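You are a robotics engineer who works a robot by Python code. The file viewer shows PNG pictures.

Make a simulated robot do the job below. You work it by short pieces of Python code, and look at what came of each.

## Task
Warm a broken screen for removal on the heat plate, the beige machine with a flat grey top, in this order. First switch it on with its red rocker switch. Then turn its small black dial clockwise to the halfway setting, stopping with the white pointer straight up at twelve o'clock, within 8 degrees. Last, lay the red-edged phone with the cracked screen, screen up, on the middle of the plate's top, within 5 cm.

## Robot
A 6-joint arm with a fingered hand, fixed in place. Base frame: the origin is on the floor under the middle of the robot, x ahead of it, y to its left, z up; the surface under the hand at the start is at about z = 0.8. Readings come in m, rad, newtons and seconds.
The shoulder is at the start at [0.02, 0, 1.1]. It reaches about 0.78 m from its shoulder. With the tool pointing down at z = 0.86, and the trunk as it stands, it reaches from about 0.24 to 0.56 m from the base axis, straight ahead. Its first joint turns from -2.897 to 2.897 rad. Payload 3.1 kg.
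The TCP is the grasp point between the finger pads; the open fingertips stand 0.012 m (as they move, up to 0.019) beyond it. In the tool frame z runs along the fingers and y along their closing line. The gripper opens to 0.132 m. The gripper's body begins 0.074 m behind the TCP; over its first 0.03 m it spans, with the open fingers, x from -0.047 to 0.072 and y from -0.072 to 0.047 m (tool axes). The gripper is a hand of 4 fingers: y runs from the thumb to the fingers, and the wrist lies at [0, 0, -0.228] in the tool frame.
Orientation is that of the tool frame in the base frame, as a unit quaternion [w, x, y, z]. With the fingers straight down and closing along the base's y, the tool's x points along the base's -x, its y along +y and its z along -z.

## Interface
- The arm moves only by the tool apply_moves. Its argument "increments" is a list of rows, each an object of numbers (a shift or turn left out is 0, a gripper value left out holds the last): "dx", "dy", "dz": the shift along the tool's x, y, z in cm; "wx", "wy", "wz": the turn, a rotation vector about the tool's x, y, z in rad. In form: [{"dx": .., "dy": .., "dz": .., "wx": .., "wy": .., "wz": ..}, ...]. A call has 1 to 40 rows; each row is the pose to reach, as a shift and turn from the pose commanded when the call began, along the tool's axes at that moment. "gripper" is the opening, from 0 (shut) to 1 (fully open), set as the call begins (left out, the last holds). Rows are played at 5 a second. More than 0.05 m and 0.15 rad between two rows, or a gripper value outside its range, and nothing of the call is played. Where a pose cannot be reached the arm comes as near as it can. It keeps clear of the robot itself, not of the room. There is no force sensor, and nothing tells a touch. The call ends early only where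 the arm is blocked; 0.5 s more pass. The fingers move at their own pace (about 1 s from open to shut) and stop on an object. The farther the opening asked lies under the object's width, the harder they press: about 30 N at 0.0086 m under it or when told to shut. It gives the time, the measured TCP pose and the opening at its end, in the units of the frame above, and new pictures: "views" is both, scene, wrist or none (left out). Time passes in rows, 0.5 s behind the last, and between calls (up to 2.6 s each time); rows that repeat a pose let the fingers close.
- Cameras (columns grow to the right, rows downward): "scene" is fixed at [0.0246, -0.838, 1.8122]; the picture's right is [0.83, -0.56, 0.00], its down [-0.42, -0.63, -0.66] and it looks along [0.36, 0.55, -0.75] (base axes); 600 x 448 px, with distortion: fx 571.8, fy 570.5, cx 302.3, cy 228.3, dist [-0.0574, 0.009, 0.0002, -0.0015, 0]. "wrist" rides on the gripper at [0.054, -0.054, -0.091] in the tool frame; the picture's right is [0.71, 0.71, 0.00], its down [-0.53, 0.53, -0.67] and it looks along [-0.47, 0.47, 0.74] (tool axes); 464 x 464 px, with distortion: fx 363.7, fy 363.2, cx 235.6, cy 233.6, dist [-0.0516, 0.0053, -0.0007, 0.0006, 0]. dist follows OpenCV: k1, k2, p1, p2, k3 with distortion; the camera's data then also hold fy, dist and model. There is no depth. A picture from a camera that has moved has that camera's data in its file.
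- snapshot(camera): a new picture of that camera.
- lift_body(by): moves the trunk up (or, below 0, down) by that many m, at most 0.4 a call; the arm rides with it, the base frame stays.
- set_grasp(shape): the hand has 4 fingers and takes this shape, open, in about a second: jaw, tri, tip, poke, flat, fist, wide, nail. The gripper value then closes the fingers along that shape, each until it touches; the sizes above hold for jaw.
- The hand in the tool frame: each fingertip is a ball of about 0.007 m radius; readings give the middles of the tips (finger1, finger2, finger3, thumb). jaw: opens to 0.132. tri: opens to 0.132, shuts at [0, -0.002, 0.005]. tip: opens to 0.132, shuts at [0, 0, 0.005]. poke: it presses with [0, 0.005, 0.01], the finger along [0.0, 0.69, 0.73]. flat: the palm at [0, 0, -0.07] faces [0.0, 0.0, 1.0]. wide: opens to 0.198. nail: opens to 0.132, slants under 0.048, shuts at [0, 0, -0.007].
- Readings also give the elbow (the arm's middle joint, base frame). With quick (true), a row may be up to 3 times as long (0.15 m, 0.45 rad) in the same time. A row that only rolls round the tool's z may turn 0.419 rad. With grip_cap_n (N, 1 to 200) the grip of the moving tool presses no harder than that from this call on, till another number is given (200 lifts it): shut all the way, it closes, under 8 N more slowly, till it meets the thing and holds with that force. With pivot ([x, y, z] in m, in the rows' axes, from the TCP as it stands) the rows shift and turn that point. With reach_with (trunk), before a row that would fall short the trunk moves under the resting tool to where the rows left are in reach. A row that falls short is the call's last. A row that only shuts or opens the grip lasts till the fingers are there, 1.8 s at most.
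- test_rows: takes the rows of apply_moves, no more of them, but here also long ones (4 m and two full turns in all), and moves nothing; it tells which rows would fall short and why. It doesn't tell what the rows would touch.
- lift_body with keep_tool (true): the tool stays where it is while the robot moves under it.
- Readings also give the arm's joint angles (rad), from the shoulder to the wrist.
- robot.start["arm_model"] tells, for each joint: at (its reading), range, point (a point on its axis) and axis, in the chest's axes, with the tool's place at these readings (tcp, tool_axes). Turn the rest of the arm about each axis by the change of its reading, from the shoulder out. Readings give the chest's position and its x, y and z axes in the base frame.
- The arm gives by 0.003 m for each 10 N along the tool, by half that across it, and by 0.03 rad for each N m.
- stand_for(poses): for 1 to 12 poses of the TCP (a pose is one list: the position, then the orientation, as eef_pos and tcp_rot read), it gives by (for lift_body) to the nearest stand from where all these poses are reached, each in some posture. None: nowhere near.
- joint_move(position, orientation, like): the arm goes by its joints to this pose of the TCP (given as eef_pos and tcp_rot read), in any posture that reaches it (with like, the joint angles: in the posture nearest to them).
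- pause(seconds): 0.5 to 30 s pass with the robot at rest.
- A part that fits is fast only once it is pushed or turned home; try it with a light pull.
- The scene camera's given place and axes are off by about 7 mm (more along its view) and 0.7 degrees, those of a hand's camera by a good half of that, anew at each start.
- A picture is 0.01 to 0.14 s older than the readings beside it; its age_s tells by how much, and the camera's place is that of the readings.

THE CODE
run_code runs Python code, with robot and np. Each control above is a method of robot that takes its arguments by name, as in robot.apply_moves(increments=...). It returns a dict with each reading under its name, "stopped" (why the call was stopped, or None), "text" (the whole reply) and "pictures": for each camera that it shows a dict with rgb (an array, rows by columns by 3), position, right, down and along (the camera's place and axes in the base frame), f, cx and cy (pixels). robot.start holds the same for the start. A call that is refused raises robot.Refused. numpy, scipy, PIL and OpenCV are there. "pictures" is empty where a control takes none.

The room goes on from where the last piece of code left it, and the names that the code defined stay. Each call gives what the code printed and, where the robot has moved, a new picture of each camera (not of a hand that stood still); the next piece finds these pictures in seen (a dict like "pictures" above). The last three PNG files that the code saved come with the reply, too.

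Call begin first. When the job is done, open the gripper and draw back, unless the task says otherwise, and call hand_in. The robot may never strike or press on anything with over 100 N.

Request:
begin()

```text
The code runs in /workdir/runs/start0.
t: 0.0
eef_pos: [0.4552, -0.052, 1.0478]
tcp_rot: [-0.001, 0.0, 1.0, -0.001]
grip_width: 0.132
shape: jaw
fingertips: [[0.072, -0.0003, 0.005], [0.0005, 0.0717, 0.0049], [-0.0715, 0.0003, 0.0043], [0.0003, -0.0741, 0.0057]]
joint angles: [0.122, 0.536, 0.0, 1.318, 0.0, 1.288, -1.695]
elbow: [0.1858, -0.0212, 1.3194]
trunk travel left (down, up): [-0.225, 0.161]
chest position: [0.0011, 0.0013, 1.0996]
chest axes: [[1.0, 0.0002, -0.0012], [-0.0002, 1.0, -0.0006], [0.0012, 0.0006, 1.0]]
at 0 s; pictures: scene, wrist
```

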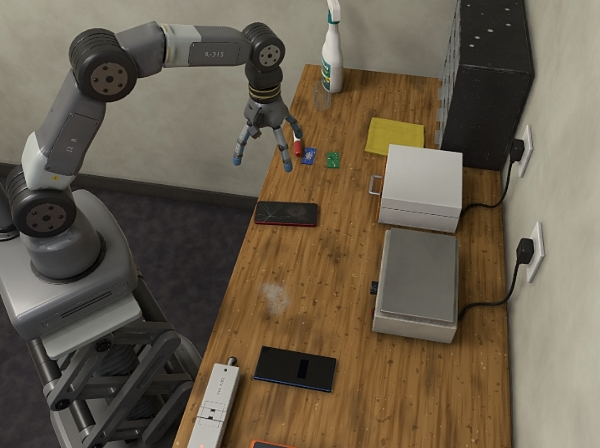

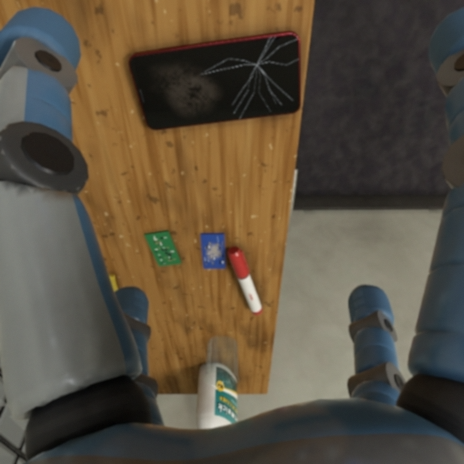

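```python
import numpy as np, cv2
from PIL import Image
s=robot.start
for k,v in s.items():
    if k!='pictures': print(k, v)
for c,p in s['pictures'].items():
    print(c,{k:v for k,v in p.items() if k!='rgb'})
im=s['pictures']['scene']['rgb']
Image.fromarray(im).resize((1800,1344),Image.LANCZOS).save('scene_big.png')
Image.fromarray(im[130:360,330:560]).resize((1150,1150),Image.LANCZOS).save('scene_crop.png')
```

```text
stopped None
text t: 0.0
eef_pos: [0.4552, -0.052, 1.0478]
tcp_rot: [-0.001, 0.0, 1.0, -0.001]
grip_width: 0.132
shape: jaw
fingertips: [[0.072, -0.0003, 0.005], [0.0005, 0.0717, 0.0049], [-0.0715, 0.0003, 0.0043], [0.0003, -0.0741, 0.0057]]
joint angles: [0.122, 0.536, 0.0, 1.318, 0.0, 1.288, -1.695]
elbow: [0.1858, -0.0212, 1.3194]
trunk travel left (down, up): [-0.225, 0.161]
chest position: [0.0011, 0.0013, 1.0996]
chest axes: [[1.0, 0.0002, -0.0012], [-0.0002, 1.0, -0.0006], [0.0012, 0.0006, 1.0]]
t 0.0
eef_pos [0.4552, -0.052, 1.0478]
tcp_rot [-0.001, 0.0, 1.0, -0.001]
grip_width 0.132
shape jaw
fingertips [[0.072, -0.0003, 0.005], [0.0005, 0.0717, 0.0049], [-0.0715, 0.0003, 0.0043], [0.0003, -0.0741, 0.0057]]
joint angles [0.122, 0.536, 0.0, 1.318, 0.0, 1.288, -1.695]
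elbow [0.1858, -0.0212, 1.3194]
trunk travel left (down, up) [-0.225, 0.161]
chest position [0.0011, 0.0013, 1.0996]
chest axes [[1.0, 0.0002, -0.0012], [-0.0002, 1.0, -0.0006], [0.0012, 0.0006, 1.0]]
arm_model {'at': [0.12287, 0.53512, 0.0, 1.31772, 0.0, 1.2884, -1.69384], 'range': [[-2.86234, 2.86234], [-1.46608, 2.05949], [0.0, 0.0], [0.03491, 2.56563], [-2.86234, 2.86234], [-2.00713, 2.00713], [-3.00197, 3.00197]], 'point': [[0.0188, -0.0005, -0.1504], [0.0187, -0.0006, 0.0007], [0.0603, -0.0058, 0.0717], [0.1861, -0.0215, 0.2201], [0.2778, -0.0328, 0.2284], [0.4531, -0.0544, 0.1774], [0.4532, -0.0544, 0.1074]], 'axis': [[0.0012, 0.0006, -1.0], [0.1226, 0.9925, 0.0007], [0.0, 0.0, 0.0], [0.1226, 0.9925, 0.0007], [0.9536, -0.1176, -0.2773], [0.1226, 0.9925, 0.0007], [0.0015, 0.0005, -1.0]], 'slides': [False, False, False, False, False, False, False], 'tcp': [0.4534, -0.0543, -0.0505], 'tool_axes': [[-1.0, -0.0001, -0.0015], [-0.0001, 1.0, 0.0005], [0.0015, 0.0005, -1.0]]}
scene {'position': array([ 0.0246, -0.838 ,  1.8122]), 'right': array([ 0.8315, -0.5555,  0.    ]), 'down': array([-0.4191, -0.6273, -0.6564]), 'along': array([ 0.3646,  0.5458, -0.7544]), 'f': 571.8, 'cx': 302.3, 'cy': 228.3, 'fy': 570.5, 'dist': array([-0.0574,  0.009 ,  0.0002, -0.0015,  0.    ]), 'model': 'radial', 'age_s': 0.059}
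wrist {'position': array([ 0.4031, -0.1057,  1.1378]), 'right': array([-7.069e-01,  7.073e-01,  5.000e-04]), 'down': array([0.5276, 0.5268, 0.6664]), 'along': array([ 0.4711,  0.4714, -0.7456]), 'f': 363.7, 'cx': 235.6, 'cy': 233.6, 'fy': 363.2, 'dist': array([-0.0516,  0.0053, -0.0007,  0.0006,  0.    ]), 'model': 'radial', 'age_s': 0.022}
at 0 s; pictures: scene_big.png, scene_crop.png
```

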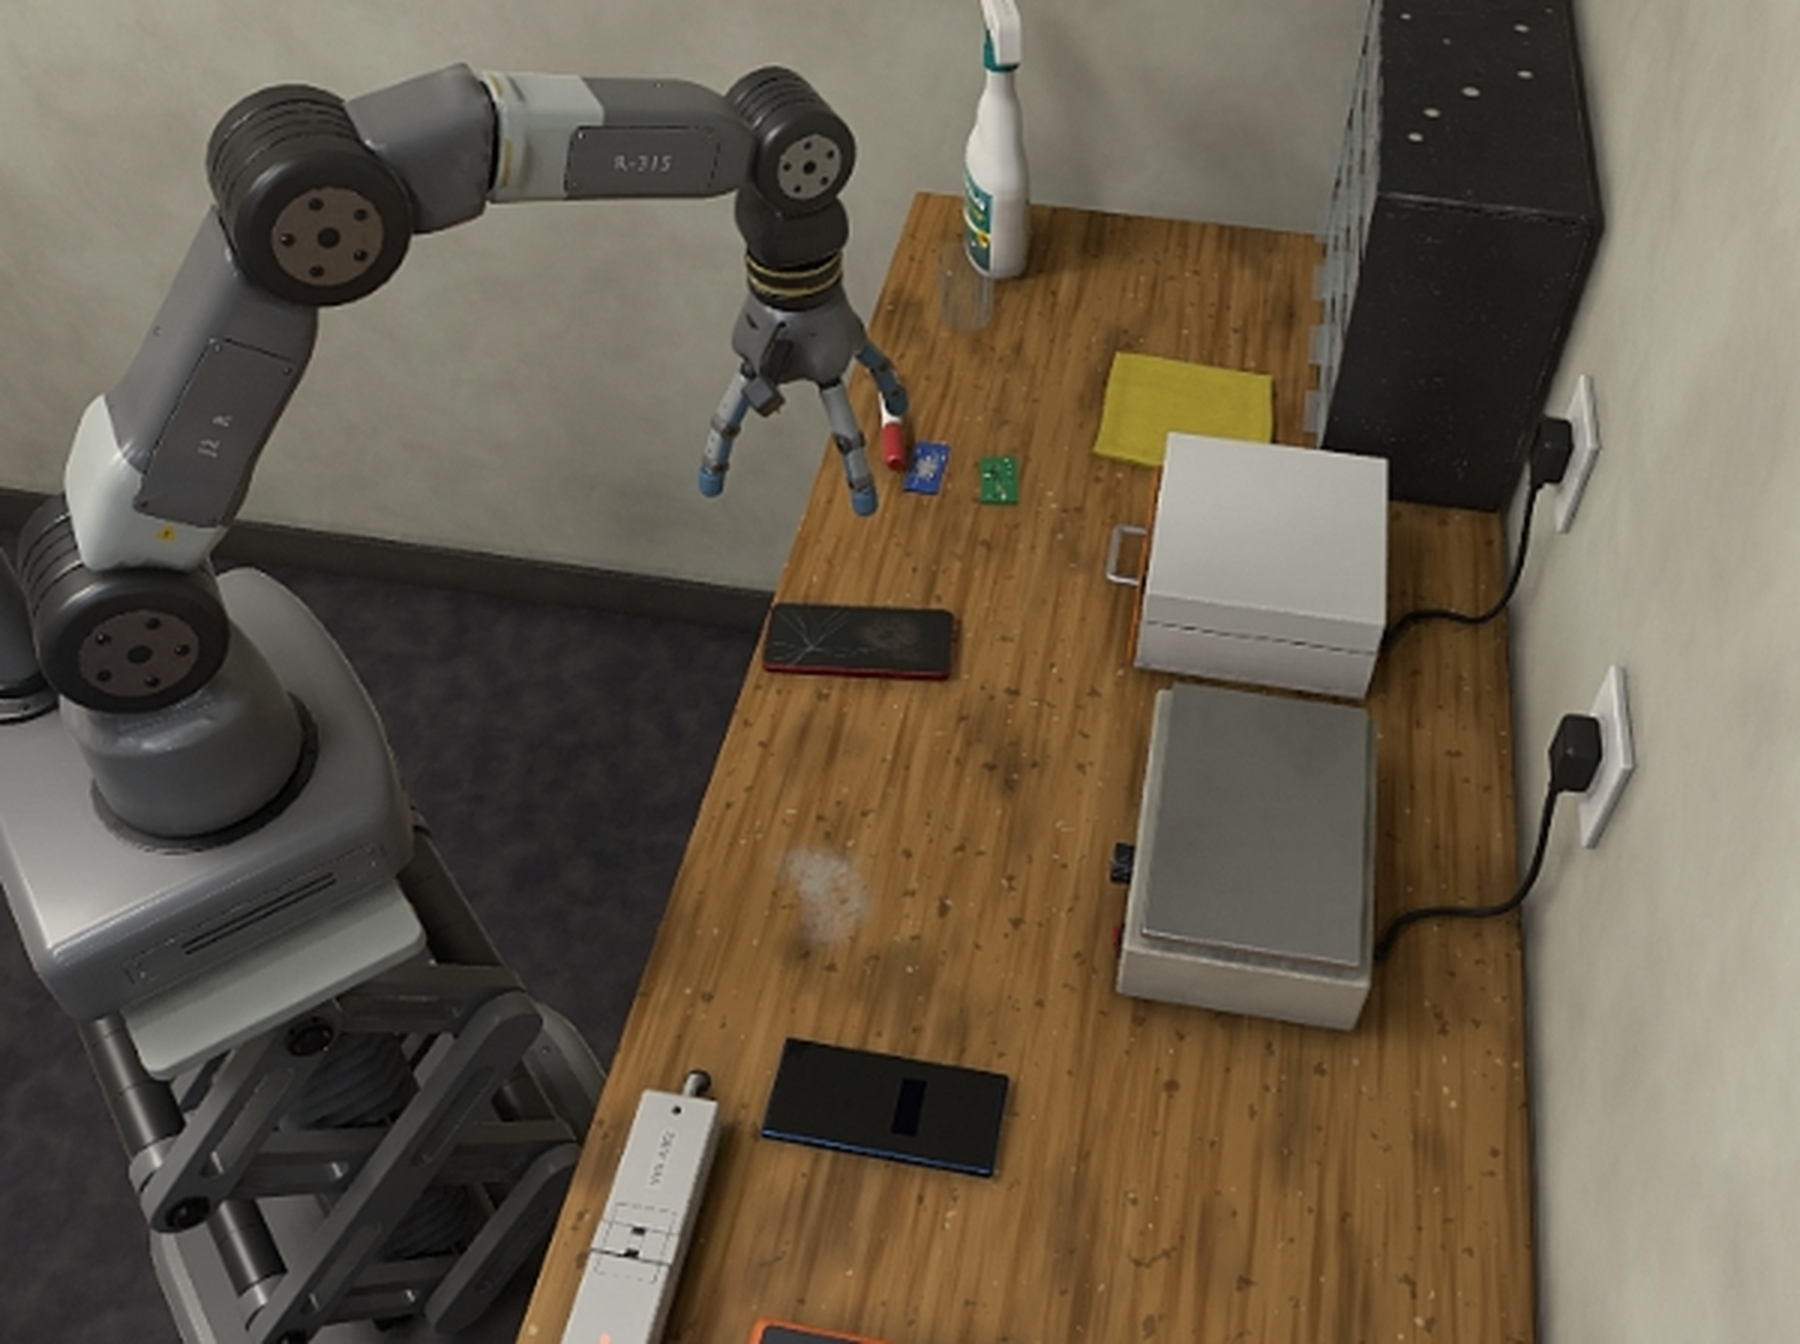

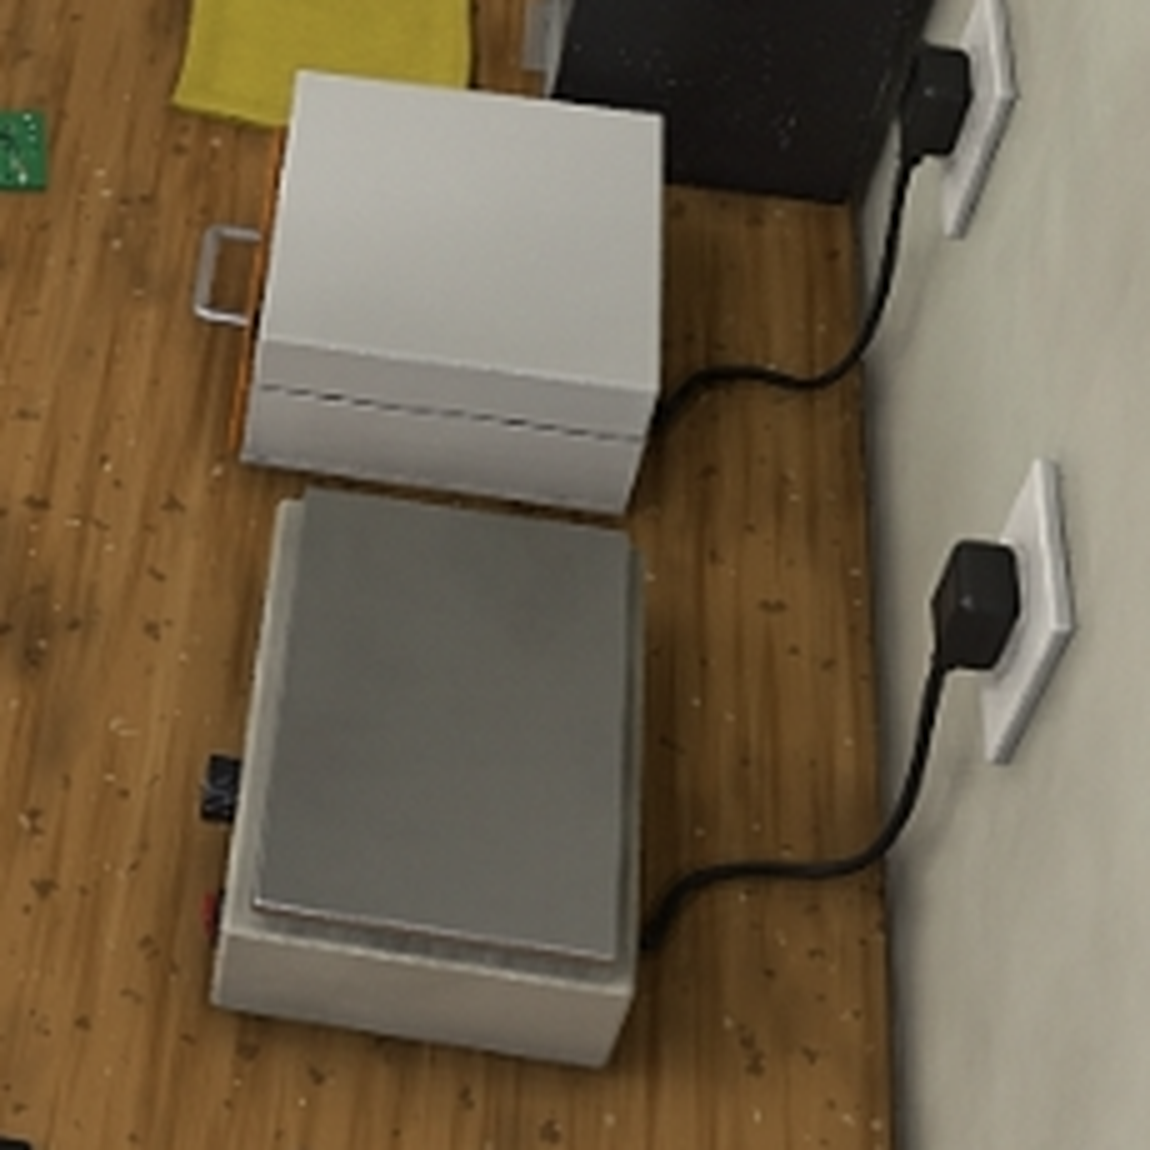

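```python
from scipy.spatial.transform import Rotation as Rot
np.set_printoptions(precision=4,suppress=True)
def Kof(p): return np.array([[p['f'],0,p['cx']],[0,p['fy'],p['cy']],[0,0,1.]])
def Rc(p): return np.stack([p['right'],p['down'],p['along']],1)
def ray(p,u,v):
    x=cv2.undistortPoints(np.array([[[u,v]]],float),Kof(p),np.array(p['dist'],float))[0,0]
    d=Rc(p)@np.array([x[0],x[1],1]); return np.array(p['position']),d/np.linalg.norm(d)
def onz(p,u,v,z):
    o,d=ray(p,u,v); return o+d*(z-o[2])/d[2]
def onplane(p,u,v,P0,n):
    o,d=ray(p,u,v); return o+d*((P0-o)@n)/(d@n)
def proj(p,P):
    P=np.atleast_2d(np.array(P,float)); X=(P-p['position'])@Rc(p)
    return cv2.projectPoints(X,np.zeros(3),np.zeros(3),Kof(p),np.array(p['dist'],float))[0][:,0]
def tri(rs):
    A=np.zeros((3,3));b=np.zeros(3)
    for o,d in rs:
        M=np.eye(3)-np.outer(d,d);A+=M;b+=M@o
    P=np.linalg.solve(A,b)
    return P,[np.linalg.norm(np.cross(P-o,d)) for o,d in rs]
S0=s['pictures']['scene'];W0=s['pictures']['wrist']
for n,(u,v) in dict(ph1=(775,603),ph2=(953,608),ph3=(950,675),ph4=(763,668),pl_fr=(1118,993),pl_br=(1355,1030),edge1=(917,193),edge2=(520,1340),blue1=(785,1040),blue2=(1008,1075),blue3=(990,1172),blue4=(762,1135),meter=(700,1080),box1=(1135,665),box2=(1365,695)).items():
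    print(n,onz(S0,u/3-1/3,v/3-1/3,0.8))
for n,(u,v) in dict(a=(1170,686),b=(1368,710),c=(1360,963),d=(1141,933)).items():
    print(n,onz(S0,u/3-1/3,v/3-1/3,0.88))
print(tri([ray(S0,333,160),ray(W0,163,248)]))
print(tri([ray(S0,309,156),ray(W0,213,251)]))
for u,v in [(129,55),(298,31),(300,112),(149,129)]: print(onz(W0,u,v,0.808))
```

```text
ph1 [0.4735 0.0294 0.8   ]
ph2 [ 0.5912 -0.056   0.8   ]
ph3 [ 0.5477 -0.1146  0.8   ]
ph4 [ 0.4291 -0.0265  0.8   ]
pl_fr [ 0.4786 -0.415   0.8   ]
pl_br [ 0.5929 -0.5266  0.8   ]
edge1 [0.9041 0.461  0.8   ]
edge2 [ 0.0377 -0.4058  0.8   ]
blue1 [ 0.2724 -0.3202  0.8   ]
blue2 [ 0.3804 -0.4236  0.8   ]
blue3 [ 0.331  -0.4725  0.8   ]
blue4 [ 0.2247 -0.3709  0.8   ]
meter [ 0.2109 -0.3148  0.8   ]
box1 [ 0.6755 -0.1873  0.8   ]
box2 [ 0.806  -0.3123  0.8   ]
a [ 0.6324 -0.2687  0.88  ]
b [ 0.7361 -0.3654  0.88  ]
c [ 0.5841 -0.5174  0.88  ]
d [ 0.4825 -0.4217  0.88  ]
(array([0.7368, 0.079 , 0.7618]), [np.float64(0.001970252552083311), np.float64(0.001970252552083328)])
(array([0.7029, 0.145 , 0.7445]), [np.float64(0.001700299079986657), np.float64(0.0017002990799865213)])
[ 0.531  -0.1066  0.808 ]
[ 0.4174 -0.0188  0.808 ]
[0.46   0.0371 0.808 ]
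[ 0.5744 -0.0534  0.808 ]
at 0 s; pictures: none, as the robot has not moved
```

```python
U=np.array([1,-1,0])/2**.5; V=np.array([1,1,0])/2**.5; Z=np.array([0,0,1.])
B=np.stack([U,V,Z],1)
def b2w(u,v,z): return B@np.array([u,v,z])
def w2b(P): return B.T@np.array(P)
def q2R(q): return Rot.from_quat([q[1],q[2],q[3],q[0]]).as_matrix()
def R2q(R):
    q=Rot.from_matrix(R).as_quat(); return [float(q[3]),float(q[0]),float(q[1]),float(q[2])]
def rot(ax,deg): return Rot.from_rotvec(np.array(ax,float)/np.linalg.norm(ax)*np.radians(deg)).as_matrix()
cmd={'p':np.array(s['eef_pos']),'R':q2R(s['tcp_rot'])}
last=s
def rows_for(poses):
    rows=[]
    for p,R in poses:
        d=cmd['R'].T@(p-cmd['p'])*100; w=Rot.from_matrix(cmd['R'].T@R).as_rotvec()
        rows.append(dict(dx=float(d[0]),dy=float(d[1]),dz=float(d[2]),wx=float(w[0]),wy=float(w[1]),wz=float(w[2])))
    return rows
def interp(p0,R0,p1,R1,step=0.03,astep=0.12):
    w=Rot.from_matrix(R0.T@R1).as_rotvec()
    n=int(max(1,np.ceil(np.linalg.norm(p1-p0)/step),np.ceil(np.linalg.norm(w)/astep)))
    return [(p0+(p1-p0)*i/n,R0@Rot.from_rotvec(w*i/n).as_matrix()) for i in range(1,n+1)]
def report(r):
    p=np.array(r['eef_pos']);R=q2R(r['tcp_rot'])
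    print('t',r['t'],'stopped',r['stopped'],'tcp(b)',w2b(p),'err(b) mm',w2b(p-cmd['p'])*1000,'rot err deg',np.degrees(Rot.from_matrix(cmd['R'].T@R).as_rotvec()).round(2),'grip',r['grip_width'],'q',r['joint angles'])
def play(poses,**kw):
    global last
    r=robot.apply_moves(increments=rows_for(poses),**kw)
    cmd['p'],cmd['R']=poses[-1][0].copy(),poses[-1][1].copy()
    last=r; report(r)
    if r['stopped']:
        print(r['text']); sync(r)
    return r
def sync(r):
    cmd['p']=np.array(r['eef_pos']);cmd['R']=q2R(r['tcp_rot'])
def goto(p,R=None,step=0.03,astep=0.12,hold=0,**kw):
    if R is None: R=cmd['R']
    ps=interp(cmd['p'],cmd['R'],np.array(p,float),R,step,astep)
    ps=ps+[ps[-1]]*hold
    while len(ps)>40:
        r=play(ps[:40],**kw); ps=ps[40:]
        if r['stopped']: return r
    return play(ps,**kw)
def test(p,R,step=0.03,astep=0.12):
    ps=interp(cmd['p'],cmd['R'],np.array(p,float),R,step,astep)
    r=robot.test_rows(increments=rows_for(ps[:40])); print(r['text'])
def big(p,name,box=None,k=3):
    im=p['rgb']
    if box is not None: im=im[box[1]:box[3],box[0]:box[2]]
    Image.fromarray(im).resize((im.shape[1]*k,im.shape[0]*k),Image.BICUBIC).save(name)
Rdown=np.array([[-1,0,0],[0,1,0],[0,0,-1.]])
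Rlook=rot(Z,-90)@Rdown
test(b2w(0.46,0.15,1.0),Rlook)
r=goto(b2w(0.46,0.15,1.0),Rlook,views='both')
W1=r['pictures']['wrist']
print({k:v for k,v in W1.items() if k!='rgb'})
```

```text
every row is in reach
fingertips at the last pose, as now bent (base frame): [[0.431, -0.149, 0.996], [0.503, -0.221, 0.996], [0.431, -0.293, 0.995], [0.358, -0.221, 0.995]]
t 4.2 stopped None tcp(b) [0.4623 0.1482 0.9997] err(b) mm [ 2.3064 -1.7904 -0.3   ] rot err deg [0.   0.16 0.16] grip 0.132 q [0.496, 0.693, 0.0, 1.229, 0.002, 1.22, -0.496]
{'position': array([ 0.379 , -0.1679,  1.0906]), 'right': array([0.7089, 0.7053, 0.0016]), 'down': array([ 0.5247, -0.529 ,  0.6669]), 'along': array([ 0.4712, -0.472 , -0.7451]), 'f': 363.7, 'cx': 235.6, 'cy': 233.6, 'fy': 363.2, 'dist': array([-0.0516,  0.0053, -0.0007,  0.0006,  0.    ]), 'model': 'radial', 'age_s': 0.048}
at 4 s; pictures: scene, wrist
```

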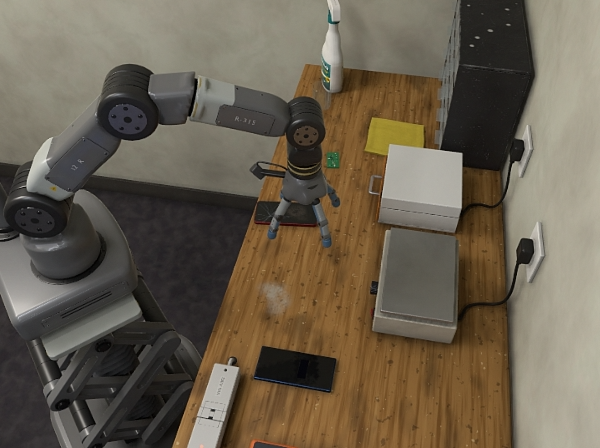

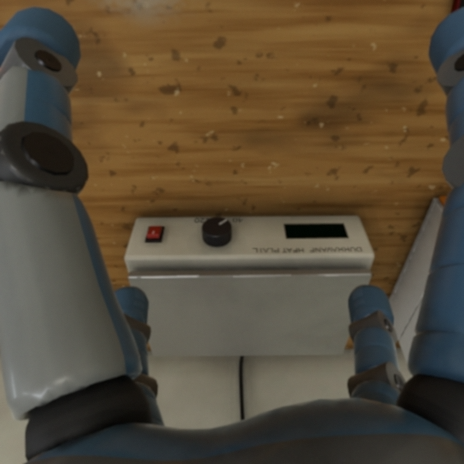

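```python
big(W1,'w1.png',(110,190,390,370),5)
R2=rot(V,-15)@Rlook
print(w2b(R2[:,2]))
test(b2w(0.53,0.13,0.90),R2)
r=goto(b2w(0.53,0.13,0.90),R2,views='both')
W2=r['pictures']['wrist']
Image.fromarray(W2['rgb'][::-1,::-1]).resize((1392,1392),Image.BICUBIC).save('w2.png')
```

```text
[ 0.2588 -0.     -0.9659]
every row is in reach
fingertips at the last pose, as now bent (base frame): [[0.469, -0.214, 0.883], [0.538, -0.284, 0.909], [0.466, -0.356, 0.909], [0.396, -0.286, 0.882]]
t 5.6 stopped None tcp(b) [0.5326 0.1278 0.9001] err(b) mm [ 2.5928 -2.1551  0.1   ] rot err deg [ 0.28  0.14 -0.1 ] grip 0.132 q [0.541, 0.876, 0.0, 1.314, -0.098, 0.702, -0.475]
at 6 s; pictures: scene, wrist, w1.png, w2.png
```

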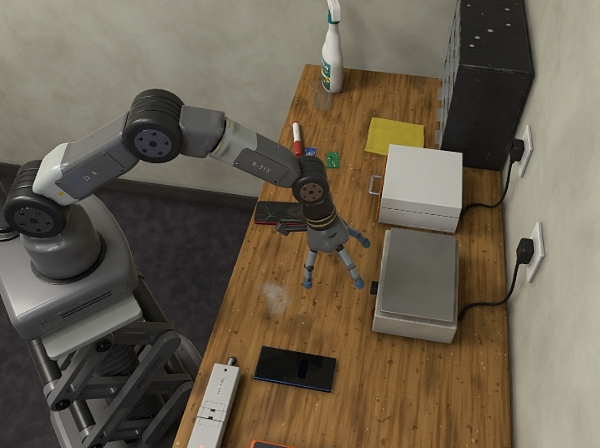

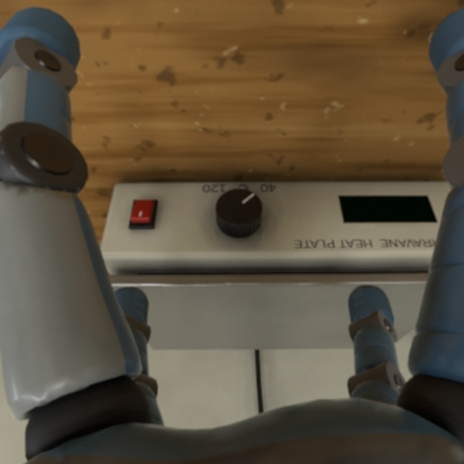

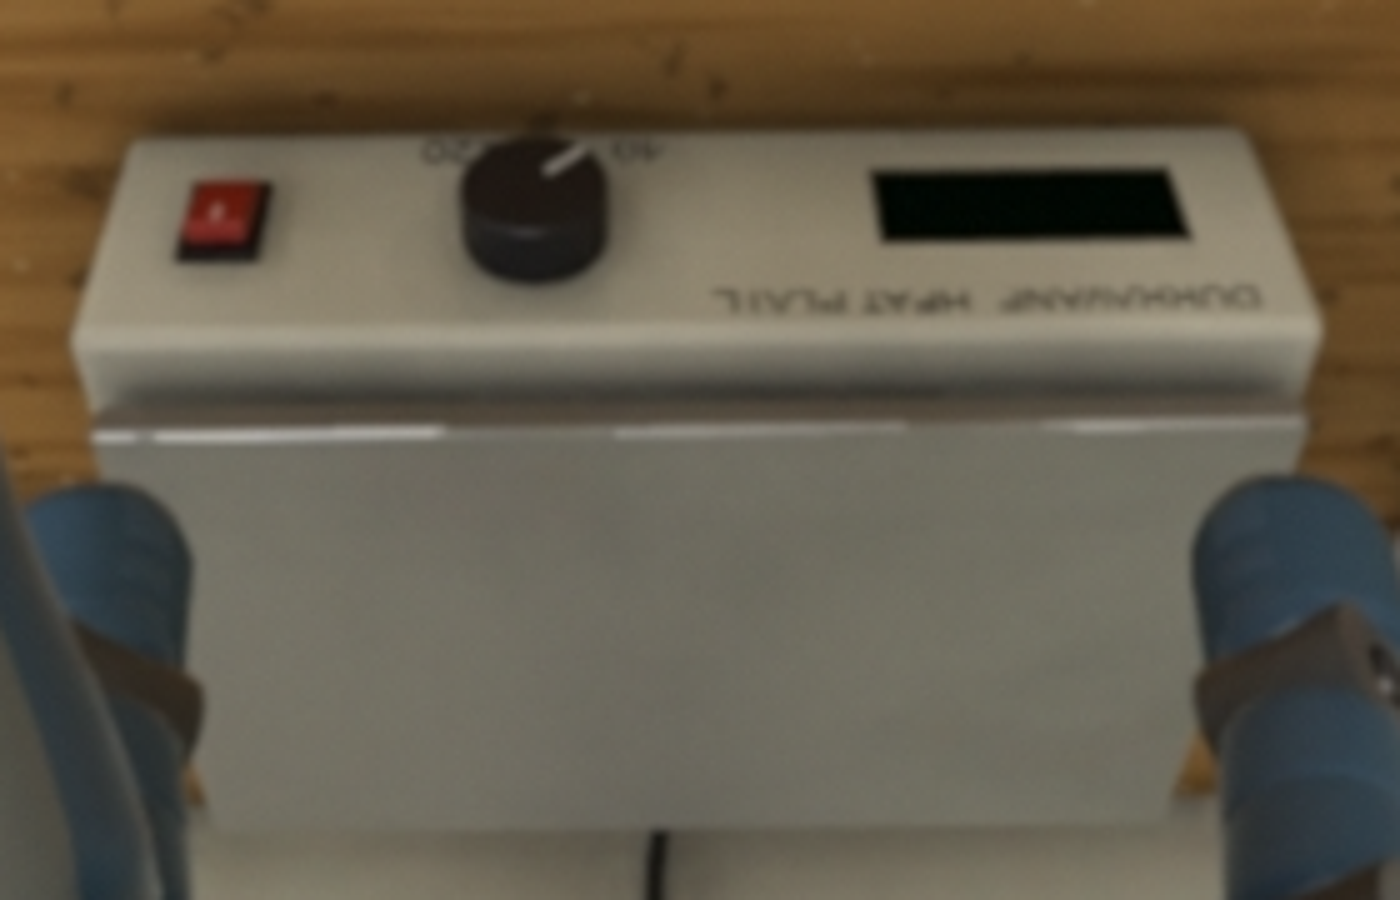

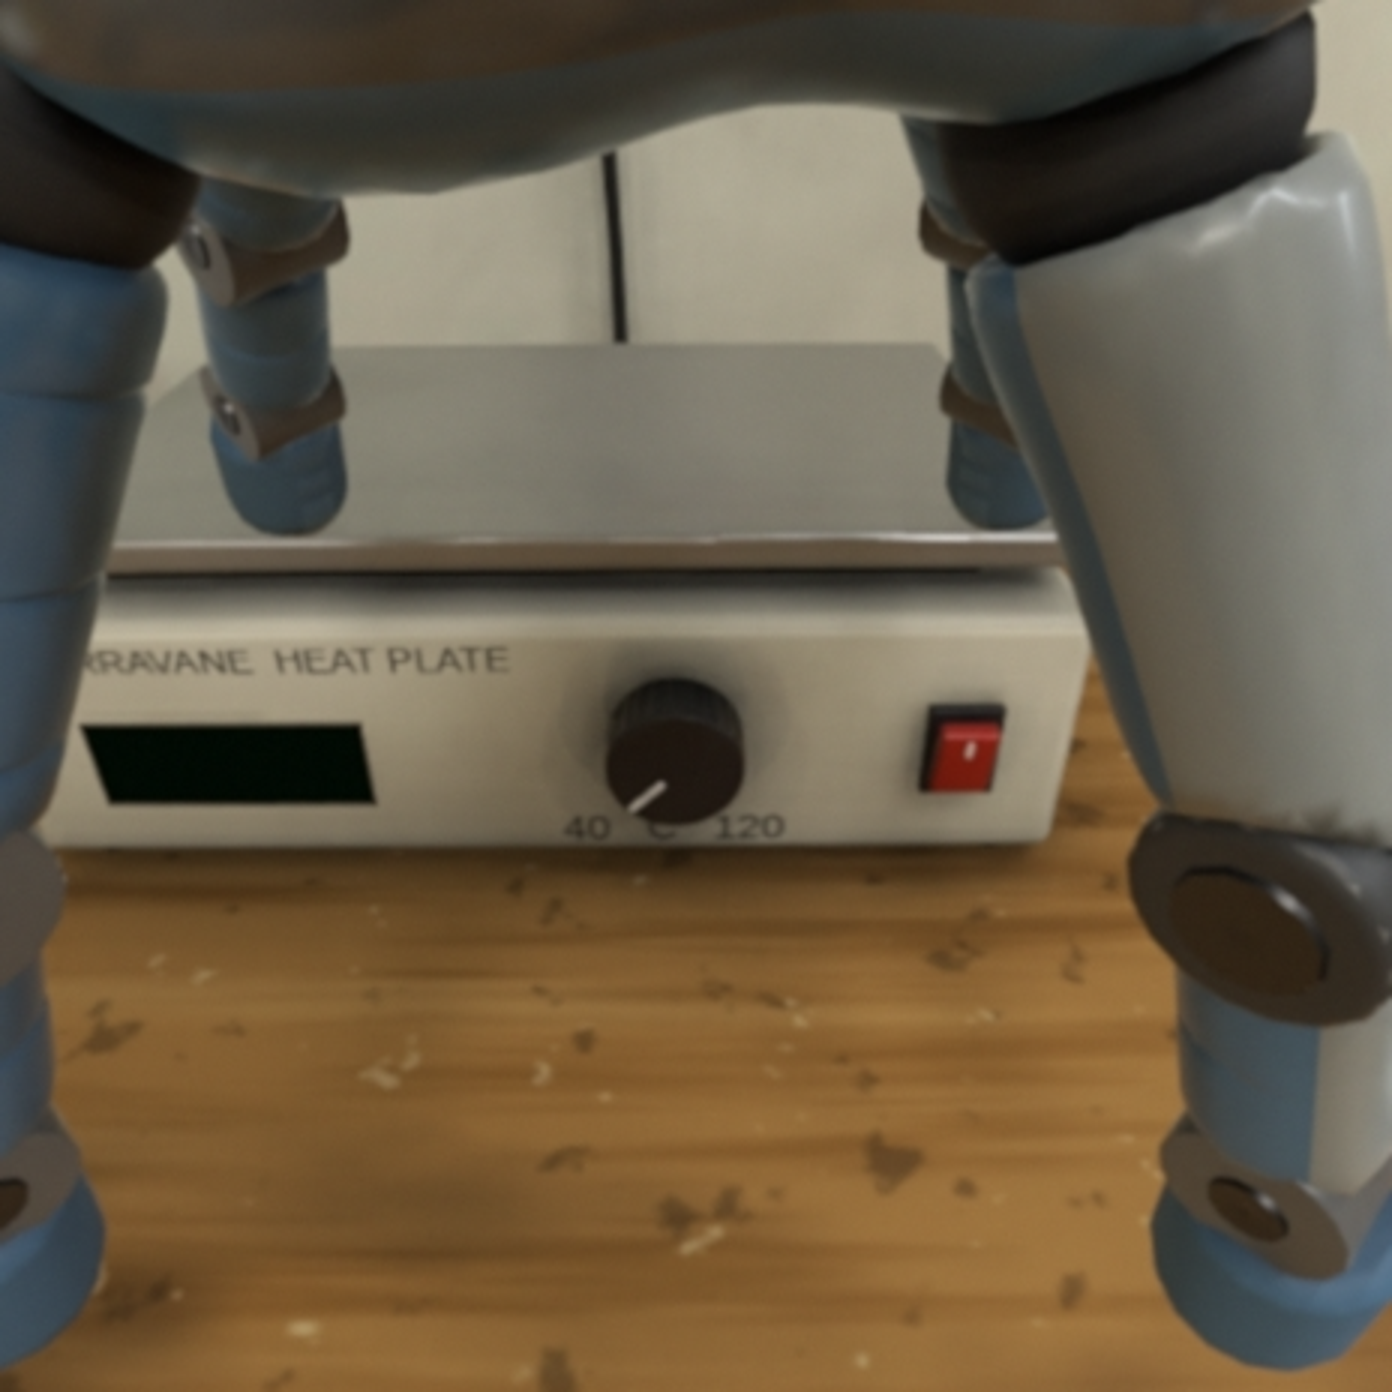

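```python
views={'W1':W1,'W2':W2}
R3=rot(Z,-20)@rot(V,-30)@Rlook
r=goto(b2w(0.535,0.14,0.895),R3,views='wrist',hold=2); views['W3']=r['pictures']['wrist']
R4=rot(Z,20)@rot(V,-30)@Rlook
r=goto(b2w(0.535,0.07,0.895),R4,views='wrist',hold=2); views['W4']=r['pictures']['wrist']
R5=rot(V,-30)@Rlook
r=goto(b2w(0.55,0.10,0.89),R5,views='both',hold=2); views['W5']=r['pictures']['wrist']
for n in ['W3','W4','W5']: big(views[n],n+'.png',None,3)
```

```text
t 6.9 stopped None tcp(b) [0.5347 0.1385 0.8959] err(b) mm [-0.2859 -1.5485  0.9   ] rot err deg [ 0.    0.35 -0.21] grip 0.1321 q [0.414, 0.841, 0.0, 1.497, -0.733, 0.508, 0.529]
t 8.7 stopped None tcp(b) [0.5361 0.069  0.8951] err(b) mm [ 1.1284 -0.9864  0.1   ] rot err deg [-0.2   0.11  0.07] grip 0.1321 q [0.75, 0.754, 0.0, 1.681, 0.67, 0.257, -1.712]
t 10.1 stopped None tcp(b) [0.5511 0.0987 0.8896] err(b) mm [ 1.119  -1.2879 -0.4   ] rot err deg [0.17 0.14 0.08] grip 0.1321 q [0.588, 0.813, 0.0, 1.581, -0.4, 0.255, -0.223]
at 10 s; pictures: scene, wrist, W3.png, W4.png, W5.png
```

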